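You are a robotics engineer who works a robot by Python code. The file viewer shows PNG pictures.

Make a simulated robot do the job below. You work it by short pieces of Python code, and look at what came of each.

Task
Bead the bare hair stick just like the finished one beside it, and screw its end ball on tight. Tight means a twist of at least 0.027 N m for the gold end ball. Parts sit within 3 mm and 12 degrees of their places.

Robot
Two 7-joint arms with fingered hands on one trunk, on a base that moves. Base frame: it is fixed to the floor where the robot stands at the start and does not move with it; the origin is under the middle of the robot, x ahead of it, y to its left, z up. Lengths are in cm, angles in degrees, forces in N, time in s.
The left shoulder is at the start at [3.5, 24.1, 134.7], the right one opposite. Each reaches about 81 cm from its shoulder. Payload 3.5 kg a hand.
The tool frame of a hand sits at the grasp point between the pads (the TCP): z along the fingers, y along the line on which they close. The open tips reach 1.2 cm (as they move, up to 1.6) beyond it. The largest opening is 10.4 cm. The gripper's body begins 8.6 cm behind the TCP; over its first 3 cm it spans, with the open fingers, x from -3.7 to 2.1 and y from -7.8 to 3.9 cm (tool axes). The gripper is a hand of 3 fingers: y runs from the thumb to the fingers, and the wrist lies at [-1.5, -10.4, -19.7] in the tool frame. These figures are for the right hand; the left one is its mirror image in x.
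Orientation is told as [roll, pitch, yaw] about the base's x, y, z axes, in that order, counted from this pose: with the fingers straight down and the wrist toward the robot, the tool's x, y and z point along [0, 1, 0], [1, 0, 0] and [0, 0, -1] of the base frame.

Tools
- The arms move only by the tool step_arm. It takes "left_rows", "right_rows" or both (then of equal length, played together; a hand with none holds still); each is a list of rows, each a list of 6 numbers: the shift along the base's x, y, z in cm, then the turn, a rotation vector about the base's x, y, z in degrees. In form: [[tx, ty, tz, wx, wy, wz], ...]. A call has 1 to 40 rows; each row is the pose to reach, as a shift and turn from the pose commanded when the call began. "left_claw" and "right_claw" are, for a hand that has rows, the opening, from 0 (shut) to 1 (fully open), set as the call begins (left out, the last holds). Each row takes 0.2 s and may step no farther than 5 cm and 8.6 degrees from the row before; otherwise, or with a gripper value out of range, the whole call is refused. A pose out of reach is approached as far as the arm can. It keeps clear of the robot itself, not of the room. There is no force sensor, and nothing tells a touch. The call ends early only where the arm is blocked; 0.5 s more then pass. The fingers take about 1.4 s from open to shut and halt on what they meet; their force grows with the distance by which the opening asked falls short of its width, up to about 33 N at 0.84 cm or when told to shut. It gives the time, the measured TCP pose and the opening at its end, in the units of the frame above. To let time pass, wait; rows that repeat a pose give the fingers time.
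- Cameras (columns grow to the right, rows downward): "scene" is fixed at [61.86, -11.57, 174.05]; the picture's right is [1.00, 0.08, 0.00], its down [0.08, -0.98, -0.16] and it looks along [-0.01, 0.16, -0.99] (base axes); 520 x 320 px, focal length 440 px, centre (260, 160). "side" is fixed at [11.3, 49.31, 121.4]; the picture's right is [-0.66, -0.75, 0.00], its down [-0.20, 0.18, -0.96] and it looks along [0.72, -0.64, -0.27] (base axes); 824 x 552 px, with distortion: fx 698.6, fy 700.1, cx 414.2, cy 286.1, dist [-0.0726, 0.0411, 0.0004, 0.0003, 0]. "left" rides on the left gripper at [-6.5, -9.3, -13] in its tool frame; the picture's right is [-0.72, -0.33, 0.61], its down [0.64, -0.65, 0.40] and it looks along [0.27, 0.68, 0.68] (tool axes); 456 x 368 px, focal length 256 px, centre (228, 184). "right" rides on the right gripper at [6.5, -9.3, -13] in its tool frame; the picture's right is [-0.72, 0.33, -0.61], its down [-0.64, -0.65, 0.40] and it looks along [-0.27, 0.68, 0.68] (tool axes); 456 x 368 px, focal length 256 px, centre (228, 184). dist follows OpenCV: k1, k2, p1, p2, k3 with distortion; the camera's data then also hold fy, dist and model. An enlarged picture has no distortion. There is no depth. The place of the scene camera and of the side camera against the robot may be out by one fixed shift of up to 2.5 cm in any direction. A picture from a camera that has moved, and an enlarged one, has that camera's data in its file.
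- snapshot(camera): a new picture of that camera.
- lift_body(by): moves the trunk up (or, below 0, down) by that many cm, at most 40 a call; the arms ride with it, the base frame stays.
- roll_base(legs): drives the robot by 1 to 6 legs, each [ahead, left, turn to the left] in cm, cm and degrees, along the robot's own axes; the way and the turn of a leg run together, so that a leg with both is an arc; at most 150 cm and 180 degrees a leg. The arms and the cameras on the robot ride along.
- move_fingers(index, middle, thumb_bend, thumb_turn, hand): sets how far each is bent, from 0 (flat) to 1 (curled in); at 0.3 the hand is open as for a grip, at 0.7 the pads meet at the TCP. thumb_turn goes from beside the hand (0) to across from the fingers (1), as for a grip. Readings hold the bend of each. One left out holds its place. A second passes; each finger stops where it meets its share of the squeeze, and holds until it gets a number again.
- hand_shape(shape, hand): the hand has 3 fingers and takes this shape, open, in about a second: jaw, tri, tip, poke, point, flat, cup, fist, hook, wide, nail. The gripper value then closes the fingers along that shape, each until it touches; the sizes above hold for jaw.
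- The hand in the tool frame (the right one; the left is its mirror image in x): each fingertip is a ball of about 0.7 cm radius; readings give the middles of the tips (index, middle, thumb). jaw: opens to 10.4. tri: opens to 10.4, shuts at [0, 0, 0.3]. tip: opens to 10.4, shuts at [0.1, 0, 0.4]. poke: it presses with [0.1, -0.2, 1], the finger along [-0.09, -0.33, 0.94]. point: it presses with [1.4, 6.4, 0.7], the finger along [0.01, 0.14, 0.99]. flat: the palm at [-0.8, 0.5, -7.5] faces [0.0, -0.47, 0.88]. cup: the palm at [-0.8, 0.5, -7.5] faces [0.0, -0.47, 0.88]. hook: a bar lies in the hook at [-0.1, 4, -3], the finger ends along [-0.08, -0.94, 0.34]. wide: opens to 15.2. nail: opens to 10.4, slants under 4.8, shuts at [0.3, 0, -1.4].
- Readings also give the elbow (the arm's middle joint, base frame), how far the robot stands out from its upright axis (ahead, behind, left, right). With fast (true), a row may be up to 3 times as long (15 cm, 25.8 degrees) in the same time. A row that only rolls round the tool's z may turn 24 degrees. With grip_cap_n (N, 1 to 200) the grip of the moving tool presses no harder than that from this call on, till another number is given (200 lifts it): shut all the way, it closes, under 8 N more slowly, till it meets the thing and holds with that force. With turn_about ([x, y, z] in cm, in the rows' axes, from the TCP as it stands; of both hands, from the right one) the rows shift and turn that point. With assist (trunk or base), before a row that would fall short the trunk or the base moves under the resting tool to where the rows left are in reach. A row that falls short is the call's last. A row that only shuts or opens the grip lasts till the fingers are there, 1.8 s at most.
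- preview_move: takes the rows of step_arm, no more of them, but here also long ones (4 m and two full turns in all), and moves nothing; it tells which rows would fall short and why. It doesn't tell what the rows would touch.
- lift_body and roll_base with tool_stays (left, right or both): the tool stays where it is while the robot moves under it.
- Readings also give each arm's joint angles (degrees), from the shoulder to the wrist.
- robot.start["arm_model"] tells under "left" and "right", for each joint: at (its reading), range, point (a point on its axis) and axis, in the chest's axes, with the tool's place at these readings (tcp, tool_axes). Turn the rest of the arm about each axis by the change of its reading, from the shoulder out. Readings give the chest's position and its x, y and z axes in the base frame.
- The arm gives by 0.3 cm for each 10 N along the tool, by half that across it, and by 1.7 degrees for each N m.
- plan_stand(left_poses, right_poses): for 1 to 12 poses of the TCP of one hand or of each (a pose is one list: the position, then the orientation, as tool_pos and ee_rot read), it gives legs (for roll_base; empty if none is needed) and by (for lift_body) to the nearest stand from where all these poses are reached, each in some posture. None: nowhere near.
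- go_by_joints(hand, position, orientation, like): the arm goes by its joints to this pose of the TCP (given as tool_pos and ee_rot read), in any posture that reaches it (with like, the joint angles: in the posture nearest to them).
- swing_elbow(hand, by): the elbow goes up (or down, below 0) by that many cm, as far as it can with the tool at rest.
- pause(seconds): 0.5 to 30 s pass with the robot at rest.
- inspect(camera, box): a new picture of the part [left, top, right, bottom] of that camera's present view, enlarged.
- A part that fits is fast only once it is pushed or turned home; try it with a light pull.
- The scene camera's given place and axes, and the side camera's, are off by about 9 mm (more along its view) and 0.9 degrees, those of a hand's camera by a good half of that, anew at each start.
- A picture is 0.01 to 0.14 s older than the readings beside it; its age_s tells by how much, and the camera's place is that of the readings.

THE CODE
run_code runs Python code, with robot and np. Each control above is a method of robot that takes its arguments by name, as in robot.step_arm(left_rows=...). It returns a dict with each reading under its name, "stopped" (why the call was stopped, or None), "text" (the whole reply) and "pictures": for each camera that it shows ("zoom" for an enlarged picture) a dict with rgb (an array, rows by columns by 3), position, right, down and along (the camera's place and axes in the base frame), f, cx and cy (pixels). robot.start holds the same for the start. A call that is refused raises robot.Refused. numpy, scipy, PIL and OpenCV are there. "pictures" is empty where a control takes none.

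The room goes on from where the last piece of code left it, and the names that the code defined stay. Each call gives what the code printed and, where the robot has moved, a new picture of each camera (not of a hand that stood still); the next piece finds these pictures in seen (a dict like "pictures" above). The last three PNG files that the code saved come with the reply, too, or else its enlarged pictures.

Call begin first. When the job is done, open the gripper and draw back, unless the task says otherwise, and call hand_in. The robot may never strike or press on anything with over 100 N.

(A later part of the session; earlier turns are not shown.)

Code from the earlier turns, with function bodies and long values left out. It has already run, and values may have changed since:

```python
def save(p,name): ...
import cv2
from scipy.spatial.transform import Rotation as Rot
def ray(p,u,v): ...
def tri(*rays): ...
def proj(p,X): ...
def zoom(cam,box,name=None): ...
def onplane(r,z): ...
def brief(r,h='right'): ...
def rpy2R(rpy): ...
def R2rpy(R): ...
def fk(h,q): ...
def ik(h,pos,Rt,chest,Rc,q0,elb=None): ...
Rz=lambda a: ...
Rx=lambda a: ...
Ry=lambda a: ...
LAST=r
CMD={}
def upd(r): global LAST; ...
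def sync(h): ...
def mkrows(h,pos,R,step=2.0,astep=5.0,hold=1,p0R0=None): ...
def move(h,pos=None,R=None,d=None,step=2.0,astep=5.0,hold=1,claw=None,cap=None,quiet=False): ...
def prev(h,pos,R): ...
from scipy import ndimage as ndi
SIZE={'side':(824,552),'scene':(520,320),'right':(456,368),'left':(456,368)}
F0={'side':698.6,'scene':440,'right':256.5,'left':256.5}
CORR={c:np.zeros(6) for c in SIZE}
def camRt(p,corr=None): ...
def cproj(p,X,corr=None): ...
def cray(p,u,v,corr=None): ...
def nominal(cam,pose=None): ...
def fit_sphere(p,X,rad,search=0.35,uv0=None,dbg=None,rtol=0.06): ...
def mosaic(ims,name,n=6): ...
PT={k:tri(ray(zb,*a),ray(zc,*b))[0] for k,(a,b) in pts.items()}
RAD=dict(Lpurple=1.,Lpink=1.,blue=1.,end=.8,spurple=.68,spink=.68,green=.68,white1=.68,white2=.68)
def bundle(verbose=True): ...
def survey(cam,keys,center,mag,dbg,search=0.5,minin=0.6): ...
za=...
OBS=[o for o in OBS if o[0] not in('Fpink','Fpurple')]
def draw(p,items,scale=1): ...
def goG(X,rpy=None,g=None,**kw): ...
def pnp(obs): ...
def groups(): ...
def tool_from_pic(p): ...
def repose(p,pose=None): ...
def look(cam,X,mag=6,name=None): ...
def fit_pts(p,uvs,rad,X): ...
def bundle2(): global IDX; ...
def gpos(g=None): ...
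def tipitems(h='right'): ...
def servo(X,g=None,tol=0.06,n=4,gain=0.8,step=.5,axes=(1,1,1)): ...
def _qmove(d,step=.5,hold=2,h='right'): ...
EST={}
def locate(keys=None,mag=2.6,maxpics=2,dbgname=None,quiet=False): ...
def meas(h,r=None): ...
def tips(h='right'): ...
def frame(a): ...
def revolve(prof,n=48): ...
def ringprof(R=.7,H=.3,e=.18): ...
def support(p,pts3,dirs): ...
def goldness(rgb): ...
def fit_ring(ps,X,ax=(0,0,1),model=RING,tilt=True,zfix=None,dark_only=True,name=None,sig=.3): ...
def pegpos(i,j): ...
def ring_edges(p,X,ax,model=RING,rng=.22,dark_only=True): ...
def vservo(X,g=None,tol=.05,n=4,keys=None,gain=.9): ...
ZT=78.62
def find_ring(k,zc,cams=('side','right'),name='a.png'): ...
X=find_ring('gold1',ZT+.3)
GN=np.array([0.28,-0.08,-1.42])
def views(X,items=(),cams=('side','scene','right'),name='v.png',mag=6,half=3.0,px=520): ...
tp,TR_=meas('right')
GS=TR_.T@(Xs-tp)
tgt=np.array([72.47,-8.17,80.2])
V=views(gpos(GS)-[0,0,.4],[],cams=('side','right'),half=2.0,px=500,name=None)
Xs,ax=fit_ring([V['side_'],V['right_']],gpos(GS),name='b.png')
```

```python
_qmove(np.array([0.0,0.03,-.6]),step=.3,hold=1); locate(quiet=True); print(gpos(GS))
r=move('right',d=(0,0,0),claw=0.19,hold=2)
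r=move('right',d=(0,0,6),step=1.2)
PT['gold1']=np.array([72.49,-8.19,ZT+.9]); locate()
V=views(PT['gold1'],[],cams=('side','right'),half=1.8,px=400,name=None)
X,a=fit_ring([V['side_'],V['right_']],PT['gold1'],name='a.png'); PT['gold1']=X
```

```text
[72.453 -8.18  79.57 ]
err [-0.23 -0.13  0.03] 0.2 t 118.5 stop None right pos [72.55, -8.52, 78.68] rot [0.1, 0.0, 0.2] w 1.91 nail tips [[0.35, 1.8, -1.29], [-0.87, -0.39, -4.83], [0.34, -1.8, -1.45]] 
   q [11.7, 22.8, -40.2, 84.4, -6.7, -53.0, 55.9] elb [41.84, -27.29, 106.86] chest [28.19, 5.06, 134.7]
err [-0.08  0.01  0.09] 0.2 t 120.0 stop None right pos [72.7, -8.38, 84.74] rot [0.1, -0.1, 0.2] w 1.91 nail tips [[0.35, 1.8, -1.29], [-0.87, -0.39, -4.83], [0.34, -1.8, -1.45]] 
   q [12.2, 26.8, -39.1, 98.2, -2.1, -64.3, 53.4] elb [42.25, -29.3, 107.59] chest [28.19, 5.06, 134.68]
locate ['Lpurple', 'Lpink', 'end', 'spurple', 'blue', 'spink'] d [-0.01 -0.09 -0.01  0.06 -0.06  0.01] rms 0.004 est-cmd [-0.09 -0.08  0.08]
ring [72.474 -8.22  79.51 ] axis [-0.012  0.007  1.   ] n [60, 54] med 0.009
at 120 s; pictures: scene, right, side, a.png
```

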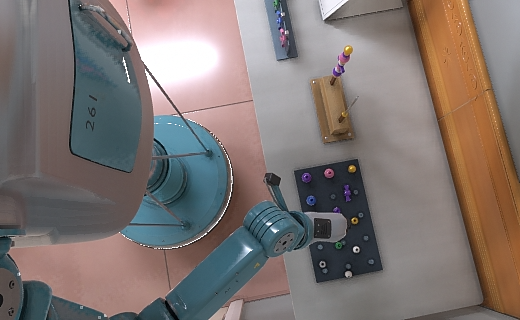

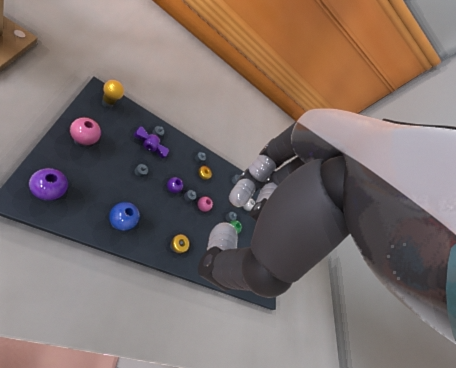

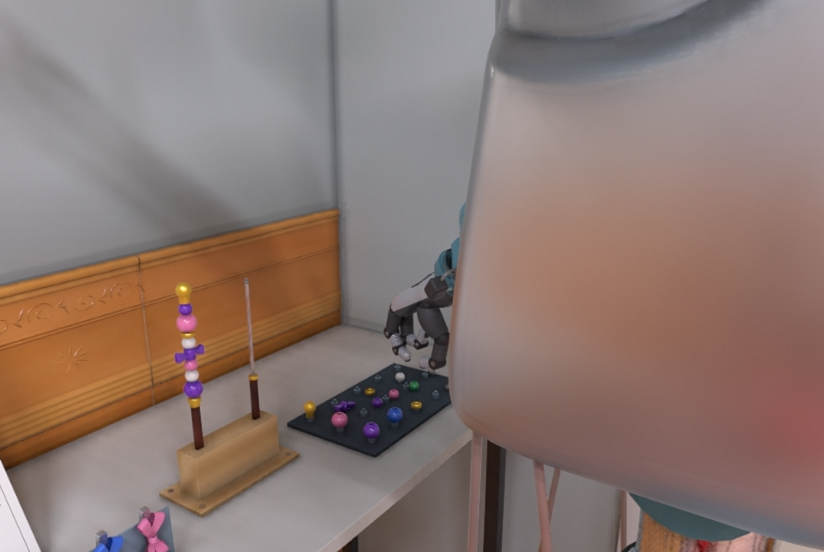

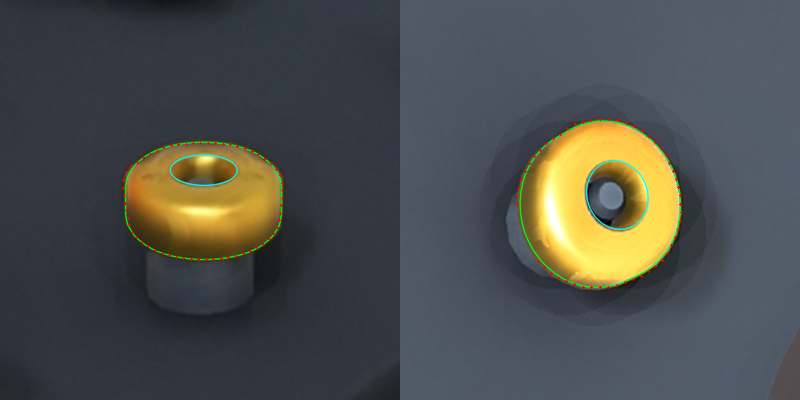

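```python
r=move('right',d=(0,0,4))
r=upd(robot.hand_shape(shape='tip',hand='right'))
r=move('right',d=(0,0,0),claw=0.23,hold=2,quiet=True)
r=goG((73,-2,105),(-35,0,70),step=3,astep=6)
r=goG(PT['tip']+[0,0,4],(-35,0,80),step=2)
r=goG(PT['tip']+[0,0,2.0],step=1,hold=2)
V=views(PT['tip']+[0,0,1],tipitems()+[(PT['tip'],.2)],half=3.2)
```

```text
err [-0.11 -0.13  0.2 ] 0.3 t 120.7 stop None right pos [72.67, -8.52, 88.85] rot [0.2, -0.1, 0.2] w 1.91 nail tips [[0.35, 1.8, -1.29], [-0.87, -0.39, -4.83], [0.34, -1.8, -1.45]] 
   q [13.0, 28.5, -37.4, 105.9, 0.8, -71.5, 51.6] elb [42.57, -30.09, 108.03] chest [28.19, 5.06, 134.68]
STOPPED stopped in row 10 (right hand): the arm was blocked; the commanded pose is now the measured one
t: 127.3
left_tool_pos: [76.56, 40.82, 132.09]
left_ee_rot: [0.2, -40.0, 8.5]
left_gripper_width: 0.98
left_shape: tri
left_bend: [0.66, 0.66, 0.66, 1.0]
left_fingertips: [[-0.81, 1.12, 0.35], [0.9, 1.37, 0.39], [0.04, -1.35, 0.3]]
left_joint angles: [60.6, 61.5, -39.4, 126.5, 27.8, -69.5, 55.0]
left_elbow: [37.93, 56.67, 128.14]
right_tool_pos: [72.5, -3.93, 99.67]
right_ee_rot: [-23.8, -4.4, 47.4]
right_gripper_width: 2.49
right_shape: tip
right_bend: [0.61, 0.93, 0.61, 1.0]
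right_fingertips: [[0.0, 1.93, 0.38], [-0.94, -0.46, -4.74], [-0.02, -2.03, 0.33]]
right_joint angles: [25.1, 36.5, -48.7, 123.1, 8.9, -72.6, 13.6]
right_elbow: [47.39, -32.8, 111.97]
right joints allow a turn about the tool's z of: [90.0, -230.0]
trunk travel left (down, up): [-44.2, 31.2]
robot x, y, heading: [27.39, 5.06, 8.1]
stands out: [57.1, 24.0, 57.2, 47.7]
chest position: [28.15, 5.01, 134.81]
chest axes: [[0.9889, 0.1426, -0.042], [-0.1427, 0.9898, 0.0], [0.0416, 0.006, 0.9991]]
stopped in row 10 (right hand): the arm was blocked; the commanded pose is now the measured one
err [-0.34 -2.02 -5.63] 25.2 t 127.3 stop stopped in row 10 (right hand): the arm was blocked; the commanded pose is now the measured one right pos [72.5, -3.93, 99.67] rot [-23.8, -4.4, 47.4] w 2.49 tip tips [[0.0, 1.93, 0.38], [-0.94, -0.46, -4.74], [-0.02, -2.03, 0.33]] 
   q [25.1, 36.5, -48.7, 123.1, 8.9, -72.6, 13.6] elb [47.39, -32.8, 111.97] chest [28.15, 5.01, 134.81]
!! ELBOW [47.39, -32.8, 111.97]
err [-0.15  0.05  0.12] 0.2 t 129.8 stop None right pos [75.92, 13.64, 104.8] rot [-35.0, -0.1, 80.2] w 2.49 tip tips [[0.0, 1.93, 0.38], [-0.94, -0.46, -4.74], [-0.02, -2.03, 0.33]] 
   q [47.5, 15.4, -61.6, 102.9, 21.0, -67.4, -13.8] elb [56.49, -20.6, 114.7] chest [28.12, 5.03, 134.82]
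err [-0.18  0.12  0.05] 0.3 t 130.7 stop None right pos [75.89, 13.71, 102.73] rot [-35.0, -0.2, 80.2] w 2.49 tip tips [[0.0, 1.93, 0.38], [-0.94, -0.46, -4.74], [-0.02, -2.03, 0.33]] 
   q [45.5, 15.5, -62.5, 101.1, 19.2, -64.4, -13.7] elb [55.52, -21.02, 114.08] chest [28.12, 5.05, 134.82]
at 131 s; pictures: scene, right, side, v.png
```

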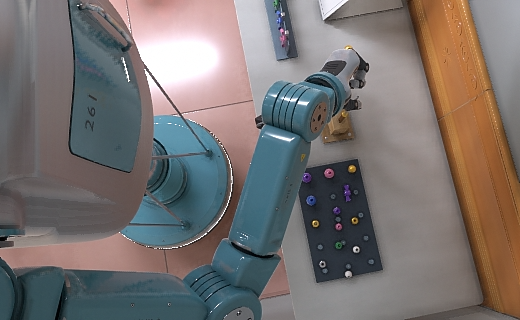

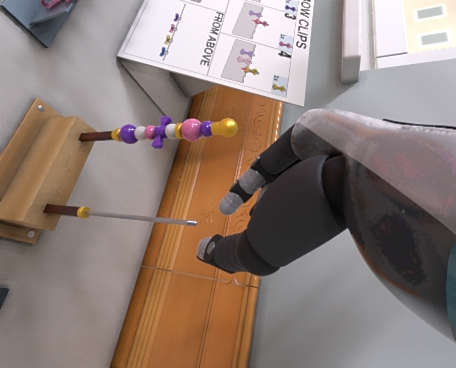

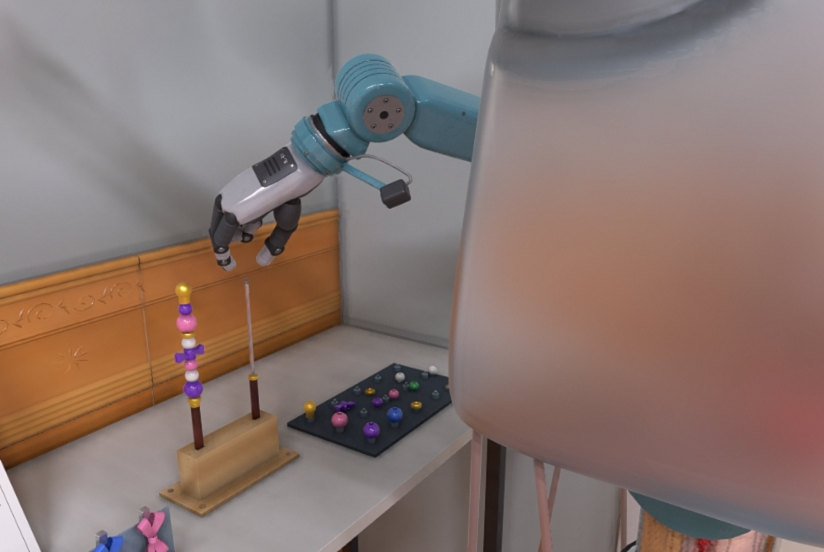

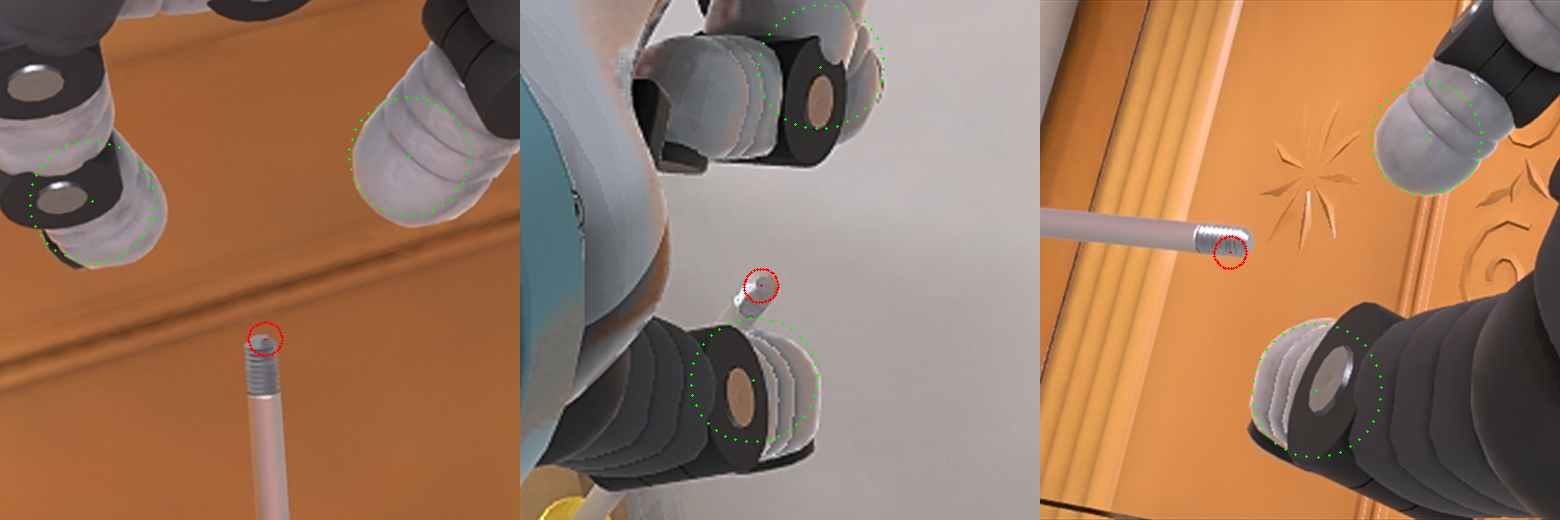

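```python
class Stop(Exception): pass
_move0=move
def move(*a,**k):
    r=_move0(*a,**k)
    if r['stopped']: raise Stop(r['stopped'])
    return r
_qmove0=_qmove
def _qmove(*a,**k):
    r=_qmove0(*a,**k)
    if r['stopped']: raise Stop(r['stopped'])
    return r
dbg=[]
FK=dict(Fball=(None,.8),Fsp=(99.42,.7),Fpink=(97.65,1.),Fw2=(95.6,.7),Fspink=(92.95,.7),Fw1=(91.9,.7),Fpurple=(90.5,1.))
pS=look('side',[74.15,21.75,97.5],6); pS2=look('side',[74.15,21.75,92],6)
zs=dict(Fsp=(312,151),Fpink=(317,199),Fw2=(323,267),Fspink=(331,342),Fw1=(334,379),Fpurple=(338,424))
for k,uv in zs.items():
    o,d=cray(za,*uv); t=((PT['Fball'][:2]-o[:2])@d[:2])/(d[:2]@d[:2]); PT[k]=o+t*d; RAD[k]=FK[k][1]; print(k,PT[k])
FL=['Fball','Fsp','Fpink','Fw2','Fspink','Fw1','Fpurple']
for k in FL[1:]:
    p=pS if PT[k][2]>95 else pS2
    f=fit_sphere(p,PT[k],RAD[k],search=.2,dbg=dbg,rtol=.02); OBS.append((k,p,f))
p=look('right',PT['Fpink'],5); p2=look('right',PT['Fw1'],5)
for k in FL:
    pp=p if PT[k][2]>95 else p2
    f=fit_sphere(pp,PT[k],RAD[k],search=.4,dbg=dbg,rtol=.02); print(k,f['inl'],f['r'],(f['uv']-cproj(pp,PT[k]))/pp['f']*np.linalg.norm(PT[k]-pp['position']))
    OBS.append((k,pp,f))
mosaic(dbg,'a.png',7)
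pR=look('right',PT['tip']-[0,0,2],6); pR2=look('right',PT['tip']-[0,0,9.5],6)
mosaic([p['rgb'],p2['rgb'],pR['rgb'],pR2['rgb']],'b.png',4)
```

```text
Fsp [74.181 21.756 99.136]
Fpink [74.177 21.746 97.638]
Fw2 [74.183 21.761 95.488]
Fspink [74.174 21.741 93.07 ]
Fw1 [74.181 21.756 91.863]
Fpurple [74.185 21.765 90.379]
Fball 0.5972222222222222 0.7963033411029707 [ 0.18  -0.084]
Fsp 0.3472222222222222 0.7144081504006792 [ 0.179 -0.072]
Fpink 0.75 1.0010108294224789 [ 0.234 -0.084]
Fw2 0.6944444444444444 0.7045843797644303 [ 0.252 -0.08 ]
Fspink 0.5277777777777778 0.6831192532620857 [ 0.251 -0.111]
Fw1 0.6527777777777778 0.6828417603310991 [ 0.233 -0.101]
Fpurple 0.5833333333333334 0.9736689430022998 [ 0.201 -0.07 ]
at 131 s; pictures: a.png, b.png
```

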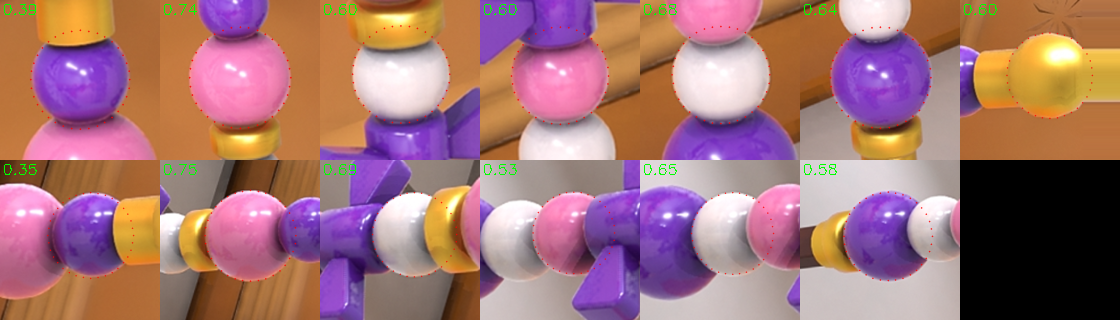

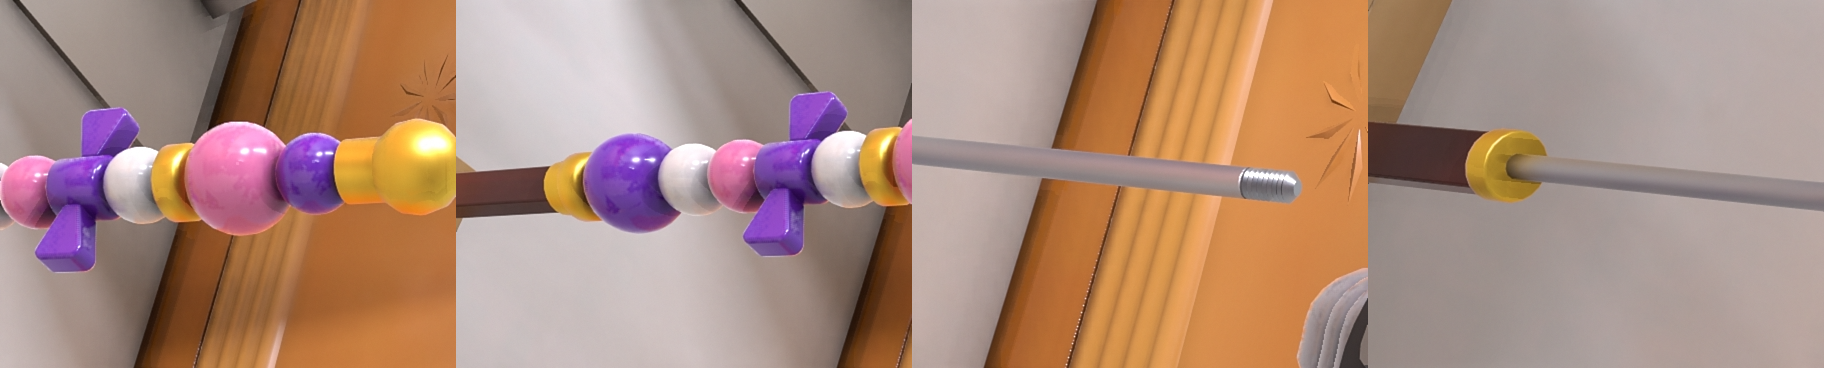

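```python
OBS=[o for o in OBS if not(o[0]=='Fsp')]
FL=['Fball','Fpink','Fw2','Fspink','Fw1','Fpurple']
RODV=[pR,pR2]
dbg=[]
for d,rpy in [((0,0,5),(-35,0,80)),((-1,-1,7),(-20,0,62))]:
    r=goG(PT['tip']+d,rpy,hold=2)
    p=look('right',PT['Fw2'],3.5)
    if p is None: continue
    for k in FL:
        f=fit_sphere(p,PT[k],RAD[k],search=.4,dbg=dbg,rtol=.02)
        if f and f['inl']>.45: OBS.append((k,p,f))
    RODV.append(look('right',PT['tip']-[0,0,4],3.5))
mosaic(dbg,'a.png',6)
bundle2()
```

```text
err [-0.11 -0.05  0.  ] 0.2 t 131.6 stop None right pos [75.96, 13.54, 105.68] rot [-35.0, -0.1, 80.2] w 2.49 tip tips [[0.0, 1.93, 0.38], [-0.94, -0.46, -4.74], [-0.02, -2.03, 0.33]] 
   q [48.2, 15.3, -61.0, 103.6, 21.9, -68.7, -14.0] elb [56.33, -20.81, 115.17] chest [28.13, 5.05, 134.82]
err [-0.04  0.09 -0.04] 0.4 t 133.1 stop None right pos [75.13, 12.69, 107.68] rot [-20.0, -0.4, 62.2] w 2.49 tip tips [[0.0, 1.93, 0.38], [-0.94, -0.46, -4.74], [-0.02, -2.03, 0.33]] 
   q [48.6, 10.0, -53.2, 102.7, 23.8, -83.7, 1.3] elb [57.1, -18.16, 114.86] chest [28.12, 5.05, 134.82]
right [-0.137  0.656 -0.665  0.184  0.365  0.416]
side [ 1.294  0.755 -1.324 -0.461  0.532  0.092]
scene [-1.328 -0.645 -0.148  0.362  0.321  0.942]
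Fball [ 74.152  21.811 101.186]
Fpink [74.149 21.809 97.719]
Fpurple [74.174 21.801 90.43 ]
Fspink [74.136 21.806 93.171]
Fw1 [74.152 21.799 91.961]
Fw2 [74.151 21.803 95.602]
Lpink [74.846  2.727 80.106]
Lpurple [70.009  1.48  80.108]
blue [71.25  -3.364 80.117]
end [79.689  3.974 80.503]
green [ 77.596 -12.448  79.23 ]
spink [77.471 -8.538 79.221]
spurple [76.951 -5.162 79.227]
white1 [ 81.373 -13.07   79.226]
white2 [ 79.875 -18.264  79.29 ]
rms 0.0050830171369173225 
 [[-0.002  0.015 -0.002]
 [ 0.    -0.033  0.003]
 [ 0.022 -0.005  0.002]] 
 [[-0.033 -0.019  0.013 -0.066  0.049 -0.02 ]
 [ 0.009  0.029  0.031  0.029  0.009 -0.002]
 [ 0.026  0.04  -0.012  0.048  0.03   0.017]
 [-0.084  0.071 -0.015  0.033  0.073 -0.021]
 [ 0.028  0.006  0.043  0.042 -0.026 -0.04 ]
 [-0.011 -0.014  0.077 -0.026 -0.011  0.068]
 [ 0.041 -0.078 -0.024  0.055  0.009  0.025]
 [ 0.014  0.041 -0.007 -0.028  0.036 -0.012]
 [ 0.011 -0.019  0.036  0.084 -0.099  0.036]
 [-0.012 -0.064 -0.037  0.045  0.004  0.01 ]
 [-0.011 -0.059 -0.11  -0.025 -0.065  0.016]
 [ 0.029  0.058  0.007  0.095 -0.09  -0.027]
 [-0.006  0.004 -0.011 -0.001  0.025  0.004]] [0.003 1.96  0.418]
at 133 s; pictures: scene, right, side, a.png
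```

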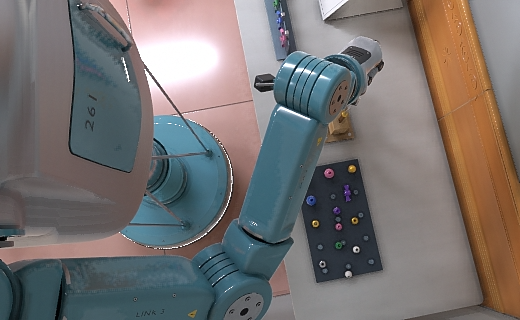

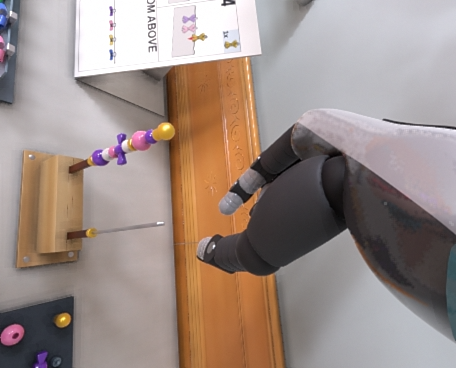

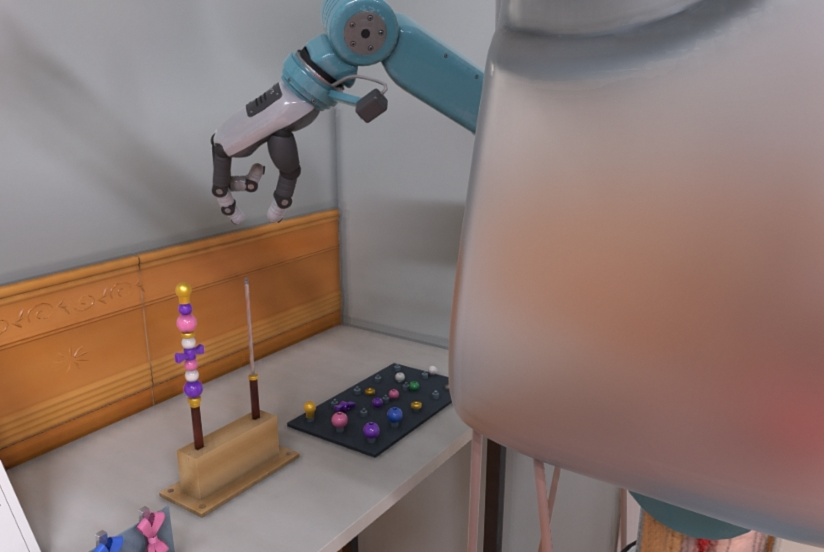

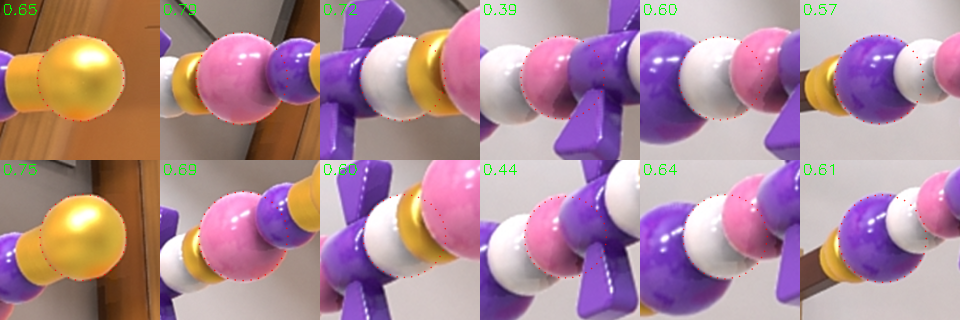

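```python
r=goG((74,2,108),(-35,0,70),hold=1)
r=upd(robot.roll_base(legs=[[0,6,0]])); print(r['stopped'],r['robot x, y, heading']); brief(r); sync('right'); sync('left')
r=goG((76,-4,100),(-35,0,60),hold=1)
def rod_center(p,X,ax=(0,0,1),rad=.2,L=.4,rng=.25):
    # returns the ray through the middle of a cylinder's picture near X
    X=np.array(X,float); uv=cproj(p,X); t=cproj(p,X+np.array(ax)*.1)-uv; tn=np.linalg.norm(t)*10; t/=np.linalg.norm(t); n=np.array([-t[1],t[0]])
    Rm,o=camRt(p,CORR[p['cam']]); v=(X-o)/np.linalg.norm(X-o); s3=np.cross(v,ax); s3/=np.linalg.norm(s3)
    sc=abs((cproj(p,X+s3*.1)-uv)@n)*10
    s=np.arange(-rad-rng-.05,rad+rng+.051,.005); a=np.linspace(-L,L,21)
    q=uv+s[:,None,None]*sc*n+a[None,:,None]*tn*t-.5
    prof=np.stack([ndi.map_coordinates(p['rgb'][...,c].astype('f4'),[q[...,1],q[...,0]],order=1).mean(1) for c in range(3)],1)
    g=np.linalg.norm(ndi.gaussian_filter1d(prof,2,axis=0,order=1),axis=1); best=None
    for w in range(int(2*rad*.88/.005),int(2*rad*1.12/.005)+1):
        sco=np.sqrt(g[:-w]*g[w:]); k=sco.argmax()
        if best is None or sco[k]>best[0]: best=(sco[k],(s[k]+s[k+w])/2,w*.005)
    return cray(p,*(uv+best[1]*sc*n)),best
def rod_xy(ps,z,x0):
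    A=[];b=[];info=[]
    for p in ps:
        (o,d),be=rod_center(p,[*x0,z]); n=np.array([-d[1],d[0]]); n/=np.linalg.norm(n); A.append(n); b.append(n@o[:2]); info.append(np.round(be,2))
    return np.linalg.lstsq(np.array(A),np.array(b),rcond=None)[0],info
pa=look('side',PT['tip']-[0,0,2],6); pa2=look('side',PT['tip']-[0,0,9],6); pb=look('scene',PT['tip']-[0,0,6],6)
for z in(99.2,98,96,93,91):
    print(z,*rod_xy([pa if z>95 else pa2,pb],z,[76.22,13.62]))
mosaic([pa['rgb'],pb['rgb']],'a.png')
```

```text
err [-0.21 -0.01  0.16] 0.4 t 135.1 stop None right pos [73.63, 2.08, 108.46] rot [-35.3, 0.1, 70.3] w 2.49 tip tips [[0.0, 1.93, 0.38], [-0.94, -0.46, -4.74], [-0.02, -2.03, 0.33]] 
   q [42.4, 31.8, -54.3, 125.1, 21.5, -78.8, -6.1] elb [54.03, -29.26, 115.31] chest [28.2, 5.09, 134.81]
None [25.78, 10.86, 8.1]
t 136.7 stop None right pos [72.84, 8.13, 108.22] rot [-35.1, -0.1, 70.2] w 2.49 tip tips [[0.0, 1.93, 0.38], [-0.94, -0.46, -4.74], [-0.02, -2.03, 0.33]] 
   q [42.4, 31.8, -54.3, 125.0, 21.5, -78.7, -6.2] elb [53.14, -23.46, 115.33] chest [27.36, 11.13, 134.85]
err [-0.01 -0.07  0.14] 0.1 t 138.6 stop None right pos [75.85, -3.95, 100.44] rot [-35.0, 0.0, 60.1] w 2.49 tip tips [[0.0, 1.93, 0.38], [-0.94, -0.46, -4.74], [-0.02, -2.03, 0.33]] 
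   q [28.5, 48.0, -48.6, 119.5, 17.3, -59.5, -2.4] elb [46.93, -31.66, 116.07] chest [27.36, 11.12, 134.85]
!! ELBOW [46.93, -31.66, 116.07]
99.2 [76.25  13.644] [array([ 8.16, -0.03,  0.4 ]), array([3.24, 0.01, 0.4 ])]
98 [76.243 13.647] [array([ 6.98, -0.03,  0.4 ]), array([2.92, 0.01, 0.39])]
96 [76.228 13.655] [array([ 5.66, -0.03,  0.4 ]), array([ 2.87, -0.01,  0.38])]
93 [76.215 13.645] [array([ 4.78, -0.02,  0.38]), array([ 7.98, -0.02,  0.4 ])]
91 [76.207 13.655] [array([ 9.87, -0.02,  0.4 ]), array([ 9.62, -0.03,  0.4 ])]
at 139 s; pictures: scene, right, left, side, a.png
```

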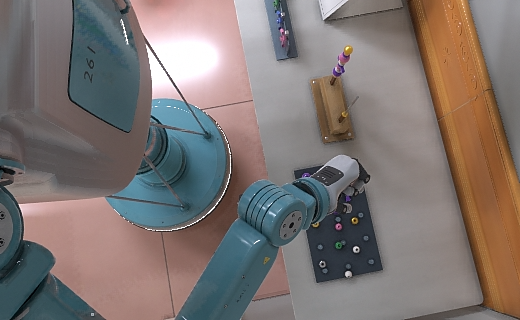

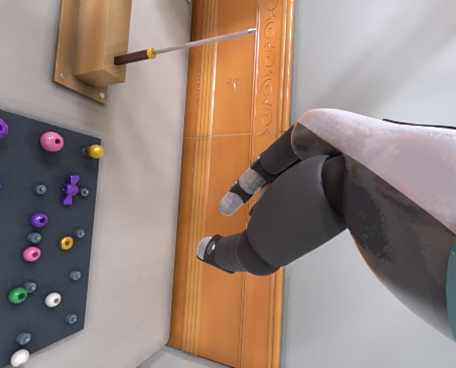

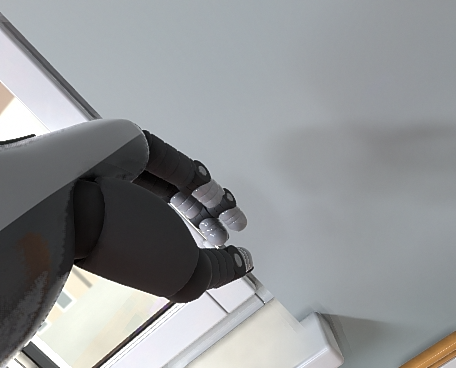

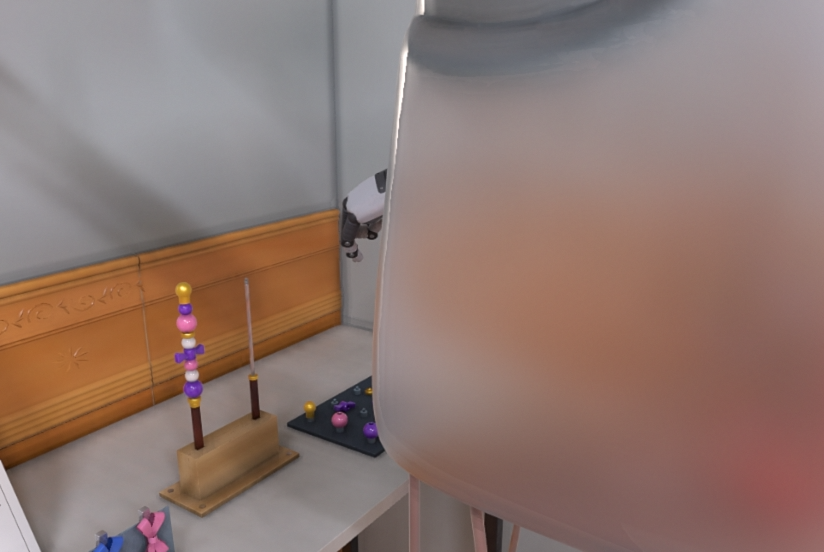

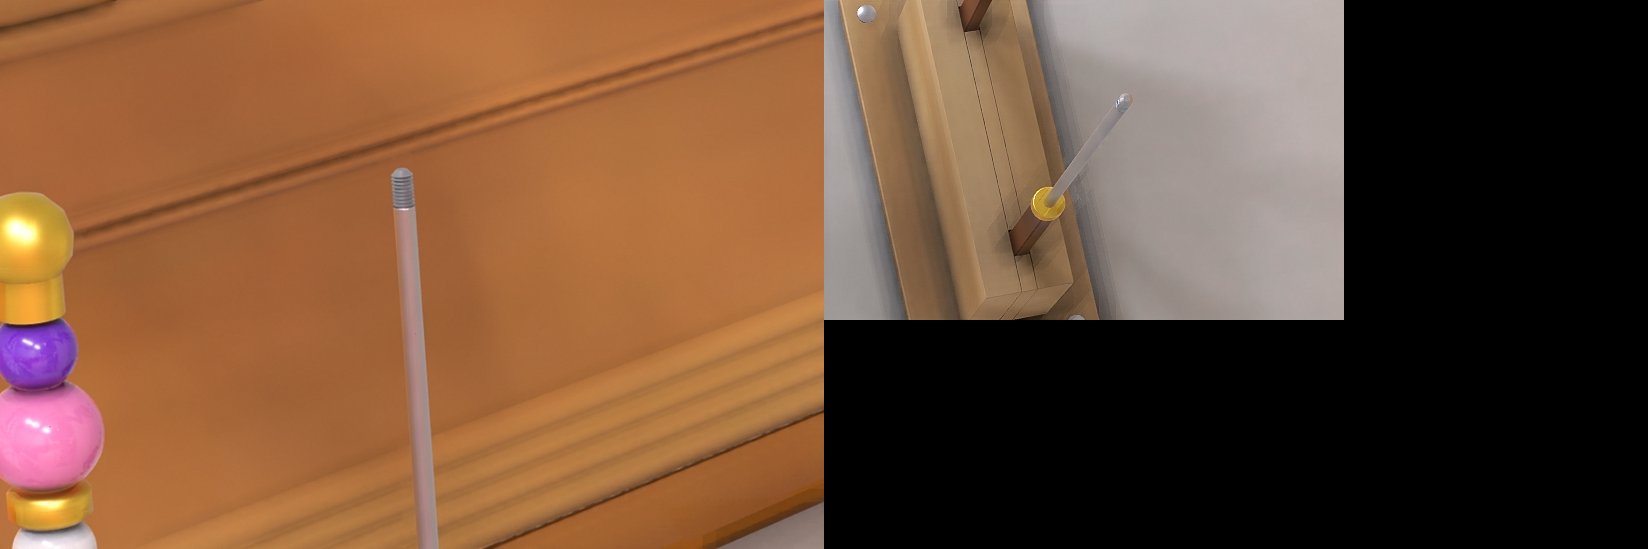

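```python
PT['tip']=np.array([76.255,13.645,100.42]); 
def rodat(z): return np.array([76.255+(z-100.4)*0.005,13.645-(z-100.4)*.001,z])
def swing(by):
    r=upd(robot.swing_elbow(hand='right',by=by)); print('swing',by,r['stopped'],'elb',r['right_elbow'],'q',r['right_joint angles'],'pos-cmd',(np.array(r['right_tool_pos'])-CMD['right'][0]).round(2)); return r
r=swing(-9)
def chestpose(): return np.array(LAST['chest position']),np.array(LAST['chest axes']).T
def predict(pos,R,n=8,q=None,p0R0=None):
    ch,Rc=chestpose(); q=np.array(q if q is not None else LAST['right_joint angles']); p0,Rr=p0R0 or CMD['right']
    w=Rot.from_matrix(R@Rr.T).as_rotvec(); out=[]
    for i in range(1,n+1):
        q,e,P=ik('right',p0+(np.array(pos)-p0)*i/n,Rot.from_rotvec(w*i/n).as_matrix()@Rr,ch,Rc,q); out.append((q,e,P[3]))
    return out
def wallgap(e): return (e[1]-(-39.0+0.268*(e[0]-47)))*.966
o=predict((75.86,-3.88,100.3),rpy2R((-35,0,60)),q=[42.4,31.8,-54.3,125.0,21.5,-78.7,-6.2],p0R0=(np.array([72.84,8.13,108.22]),rpy2R((-35,0,70)))); print(o[-1])
o=predict((72.84,-1.9,105.3),rpy2R((-35,0,70)),q=[13.0,28.5,-37.4,105.9,0.8,-71.5,51.6],p0R0=(np.array([71.8,-2.5,88.85]),rpy2R((0,0,0))))
print(wallgap([47.4,-32.8]),wallgap([46.9,-31.66]),wallgap(r['right_elbow']))
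```

```text
swing -9 None elb [40.6, -23.08, 107.74] q [9.5, 24.1, -17.8, 119.5, 16.2, -68.5, -34.8] pos-cmd [-0.01  0.09  0.16]
(array([ 28.795,  48.095, -49.157, 119.377,  16.942, -59.364,  -1.934]), np.float64(6.027641085417206e-05), array([ 46.967, -31.522, 116.142]))
5.885644800000003 7.116328800000001 17.035603200000004
at 140 s; pictures: scene, side
```

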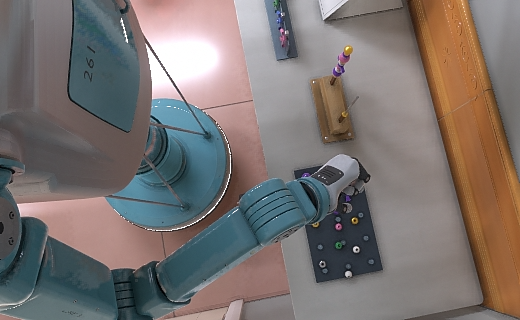

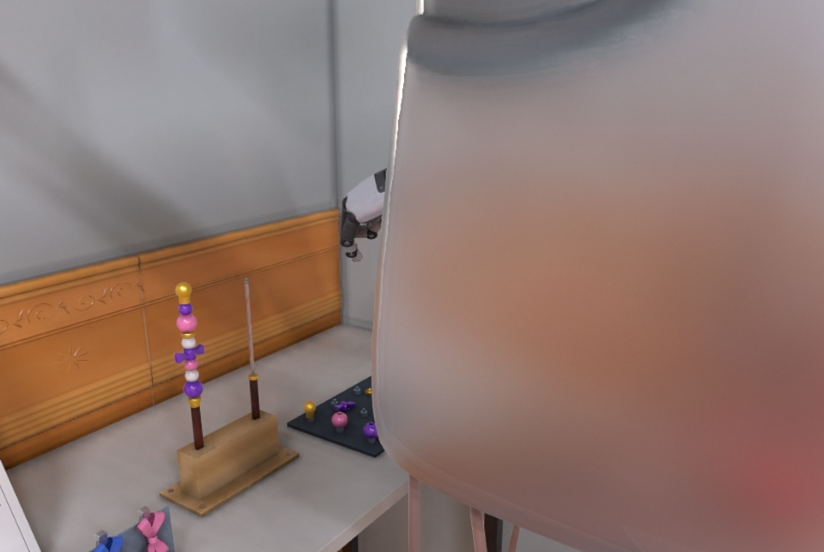

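```python
_move1=move
def move(h,pos=None,R=None,d=None,mingap=10.5,**k):
    if h=='right':
        p0,Rr=CMD[h]; tp=np.array(pos,float) if pos is not None else p0+(np.array(d,float) if d is not None else 0); tR=Rr if R is None else R
        if np.linalg.norm(tp-p0)>2 or Rot.from_matrix(tR@Rr.T).magnitude()>.1:
            o=predict(tp,tR,6); g=min(wallgap(e) for q,er,e in o); er=max(er for q,er,e in o)
            if g<mingap or er>.3: raise Stop('predicted gap %.1f err %.2f q %s'%(g,er,o[-1][0].round(0)))
    return _move1(h,pos,R,d,**k)
def brief(r,h='right'):
    print('t',r['t'],h,r[h+'_tool_pos'],r[h+'_ee_rot'],'w',r[h+'_gripper_width'],'q',np.round(r[h+'_joint angles']).astype(int).tolist(),'gap %.0f'%wallgap(r['right_elbow']))
G=np.array([0.0,-.03,.38])
r=goG(PT['gold1']+[0,0,5],(-33,0,60),hold=2)
locate()
V=views(PT['gold1'],[],cams=('scene','right'),half=1.8,px=400,name=None)
X,a=fit_ring([V['scene_'],V['right_']],PT['gold1'],name='a.png',tilt=False,zfix=79.5); PT['gold1']=X
r=goG(X+[0,0,1.2],step=1,hold=2)
vservo(X+[0,0,.4],n=2)
vservo(X+[0,0,.04],n=2)
V=views(X,tipitems()+[(X,.7)],cams=('scene','right'),half=3,px=520,name='b.png')
```

```text
err [-0.02 -0.04  0.14] 0.2 t 142.1 right [72.29, -8.13, 84.97] [-32.8, 0.0, 60.0] w 2.49 q [-4, 26, -18, 100, 17, -38, -39] gap 17
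locate ['Lpurple', 'Lpink', 'blue', 'spurple', 'spink', 'green'] d [ 0.04  0.08  0.07  0.01 -0.1   0.15] rms 0.003 est-cmd [0.02 0.04 0.22]
ring [72.435 -8.203 79.549] axis [-0. -0.  1.] n [35, 48] med 0.009
err [-0.1   0.12  0.07] 0.2 t 143.4 right [72.17, -7.95, 81.14] [-32.8, 0.0, 60.0] w 2.49 q [-3, 25, -20, 92, 16, -30, -41] gap 18
vservo 2 rest [-0.011 -0.044  0.033] est-cmd [-0.08  0.02  0.15]
vservo 2 rest [ 0.023 -0.016  0.003] est-cmd [-0.02  0.06  0.16]
at 146 s; pictures: scene, right, side, a.png, b.png
```

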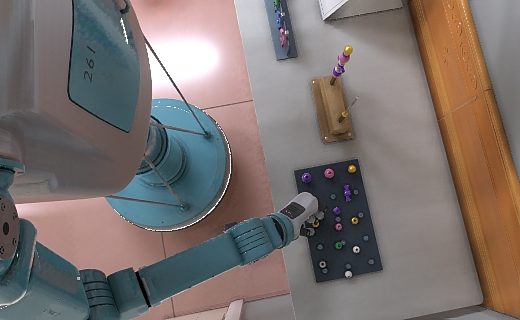

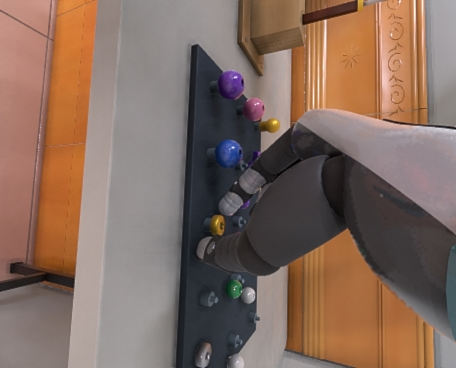

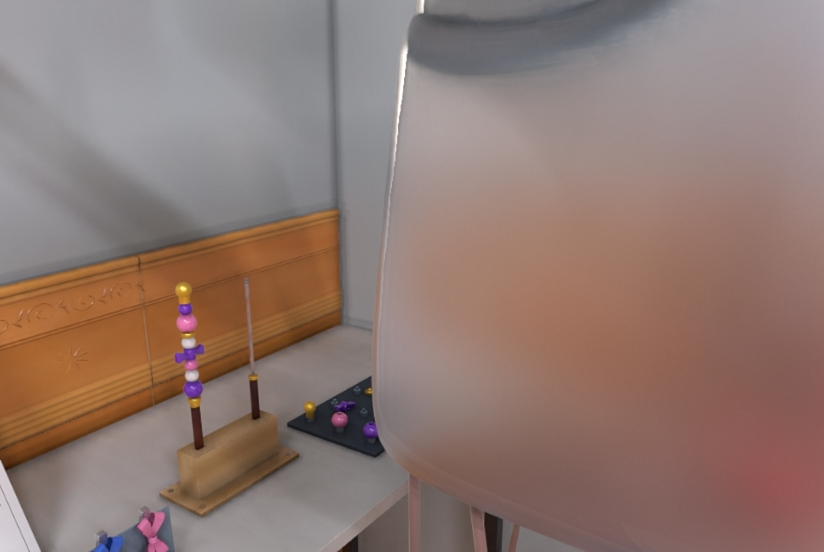

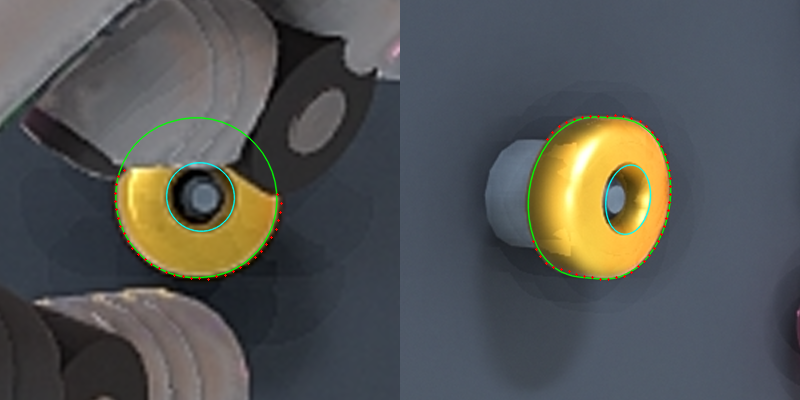

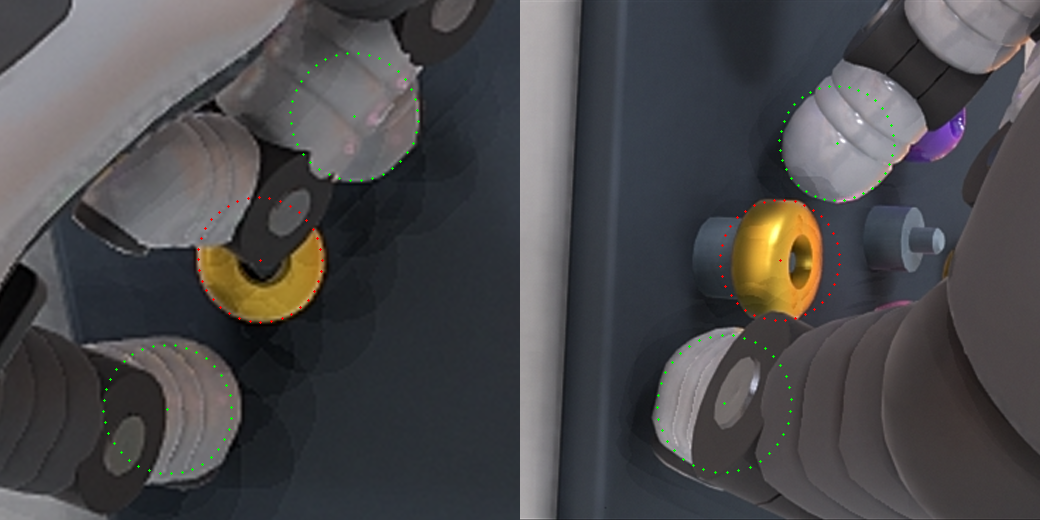

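```python
g0=CMD['right'][0]+CMD['right'][1]@G
r=goG(g0+[0,0,.03],(-38,0,60),hold=2)
vservo(X+[0,0,.03],n=2)
r=move('right',d=(0,0,0),claw=0,cap=4,hold=2); print(r['right_fingertips'])
r=move('right',d=(0,0,1.0),step=.4,hold=1); locate()
V=views(gpos(),[],cams=('scene','right'),half=2.2,px=480,name=None)
Xs,ax=fit_ring([V['scene_'],V['right_']],gpos(),name='a.png')
tp,TR_=meas('right'); GS=TR_.T@(Xs-tp); AS=TR_.T@ax; print('in hand',GS,AS)
pa1=look('right',gpos(),6)
r=upd(robot.pause(seconds=6)); brief(r)
pa2=look('right',gpos(),6)
mosaic([pa1['rgb'],pa2['rgb'],np.clip(4*np.abs(pa1['rgb'].astype(int)-pa2['rgb']),0,255).astype('u1')],'b.png')
```

```text
err [-0.01 -0.09  0.2 ] 0.1 t 147.3 right [72.28, -8.23, 79.96] [-38.1, 0.0, 60.1] w 2.49 q [-4, 21, -19, 88, 9, -24, -42] gap 20
vservo 2 rest [-0.041  0.023 -0.036] est-cmd [-0.06 -0.03  0.17]
err [-0.06 -0.09  0.13] 0.1 t 150.5 right [72.21, -8.1, 79.8] [-38.1, 0.0, 60.1] w 1.22 q [-4, 20, -19, 88, 9, -24, -42] gap 20
[[0.03, 1.16, 0.23], [-0.78, -0.41, -5.37], [-0.03, -1.23, 0.35]]
err [-0.02  0.03  0.25] 0.1 t 151.5 right [72.25, -7.98, 80.92] [-38.1, 0.0, 60.1] w 1.22 q [-5, 21, -18, 90, 9, -26, -41] gap 20
locate ['Lpurple', 'Lpink', 'blue', 'end'] d [-0.02 -0.04 -0.03  0.08  0.08  0.04] rms 0.006 est-cmd [-0.03 -0.02  0.22]
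ring [72.513 -8.127 80.576] axis [-0.037  0.001  0.999] n [25, 16] med 0.001
in hand [-0.034  0.049  0.431] [-0.589 -0.017 -0.808]
t 157.5 right [72.24, -7.98, 80.9] [-38.1, 0.0, 60.1] w 1.25 q [-5, 21, -18, 90, 9, -26, -41] gap 20
at 158 s; pictures: scene, right, side, a.png, b.png
```

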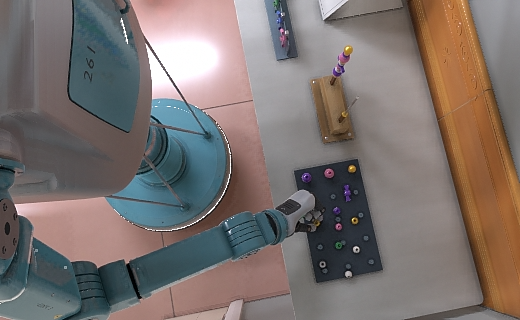

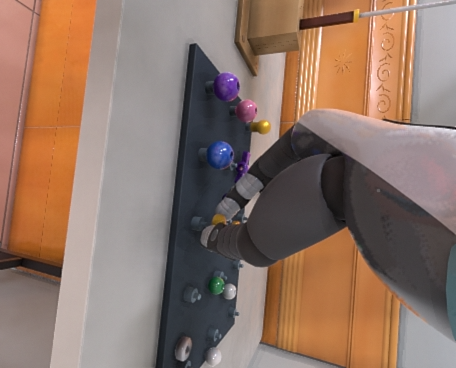

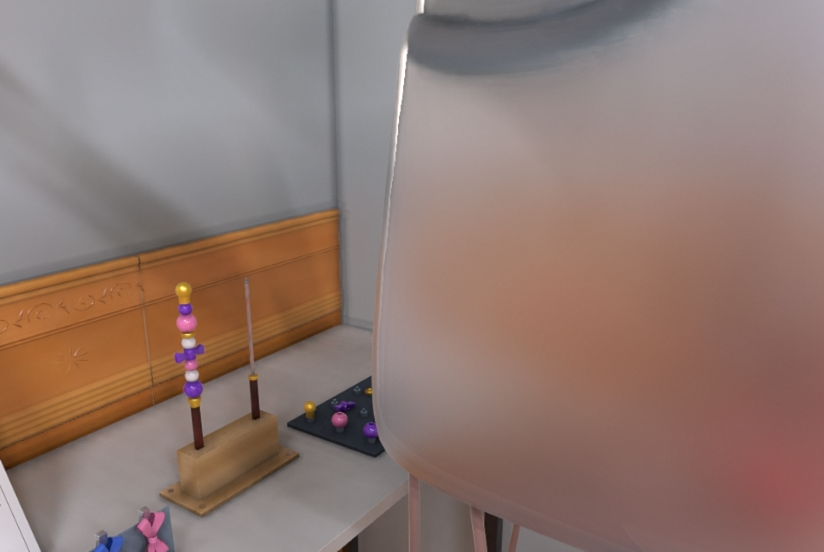

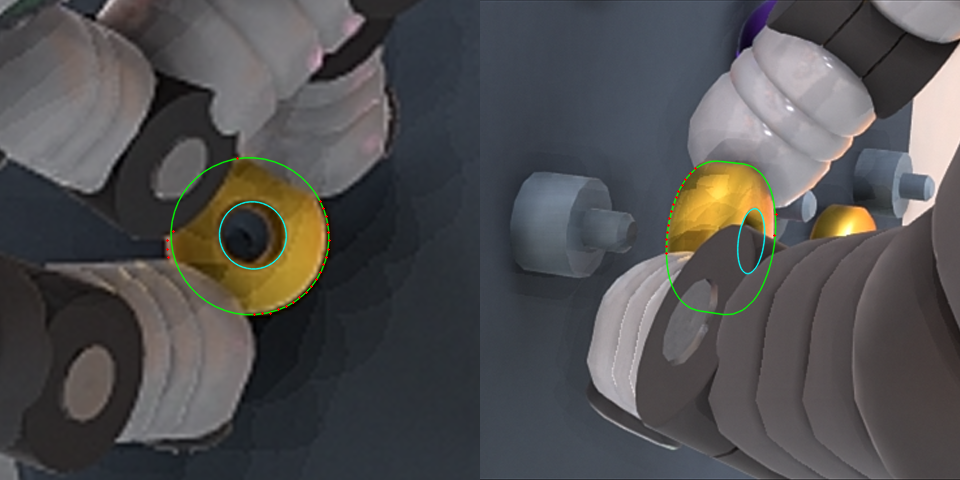

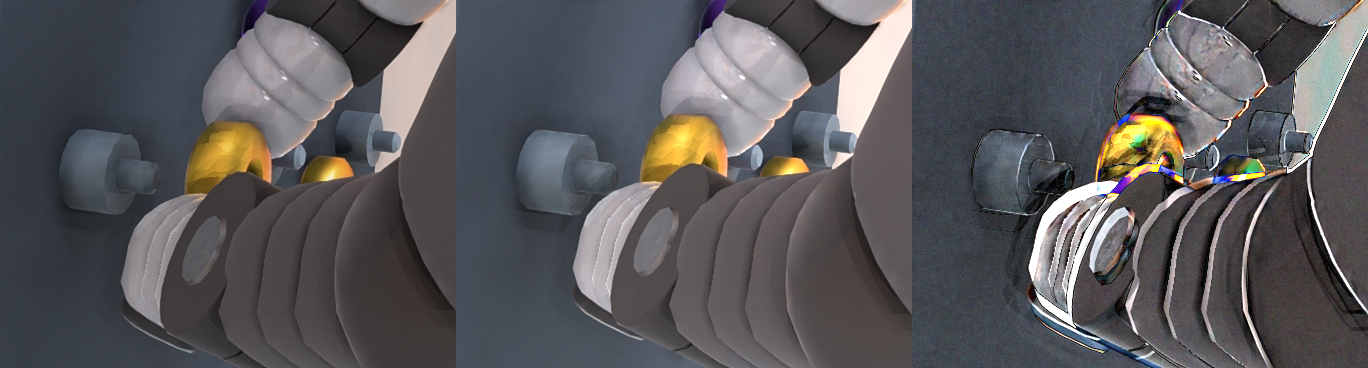

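```python
def carry(g,rpy=(-38,0,80),h=1.6):
    p=CMD['right'][0]+CMD['right'][1]@np.array(g)
    goG(p+[0,0,4],g=g,step=1.5,hold=0,quiet=True)
    goG((75.5,3,104),rpy,g=g,step=3.5,astep=6,hold=0,quiet=True)
    goG(PT['tip']+[0,0,3.5],g=g,step=2.5,hold=0,quiet=True)
    return goG(PT['tip']+[0,0,h],g=g,step=1,hold=1)
r=carry(GS,h=1.3)
def locF(quiet=False):
    global LMIN
    return locate(['Fball','Fpink','Fw2','Fw1','Fpurple'],mag=3.2,maxpics=1,quiet=quiet)
locF()
Xs=gpos(GS); print(Xs-PT['tip'])
V=views(Xs-[0,0,.5],[],half=2.0,px=480,name=None)
Xs,ax=fit_ring([V['side_'],V['scene_'],V['right_']],Xs,name='a.png',dark_only=False,sig=.1); print(Xs-PT['tip'])
```

```text
err [-0.21 -0.1   0.26] 0.3 t 160.5 right [74.99, 2.9, 104.58] [-38.3, 0.1, 79.9] w 1.12 q [18, 26, -25, 122, 29, -70, -46] gap 16
err [-0.01  0.01  0.13] 0.4 t 163.2 right [75.95, 13.66, 102.17] [-38.2, 0.3, 79.9] w 0.98 q [26, 13, -39, 108, 15, -67, -38] gap 23
locate ['Fball', 'Fpink', 'Fw2', 'Fw1'] d [ 0.03 -0.09 -0.08  0.04  0.07 -0.  ] rms 0.002 est-cmd [ 0.03 -0.07  0.05]
[ 0.026 -0.075  1.347]
ring [ 76.258  13.506 101.685] axis [ 0.167 -0.042  0.985] n [11, 42, 18] med 0.02
[ 0.003 -0.139  1.265]
at 163 s; pictures: scene, right, side, a.png
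```

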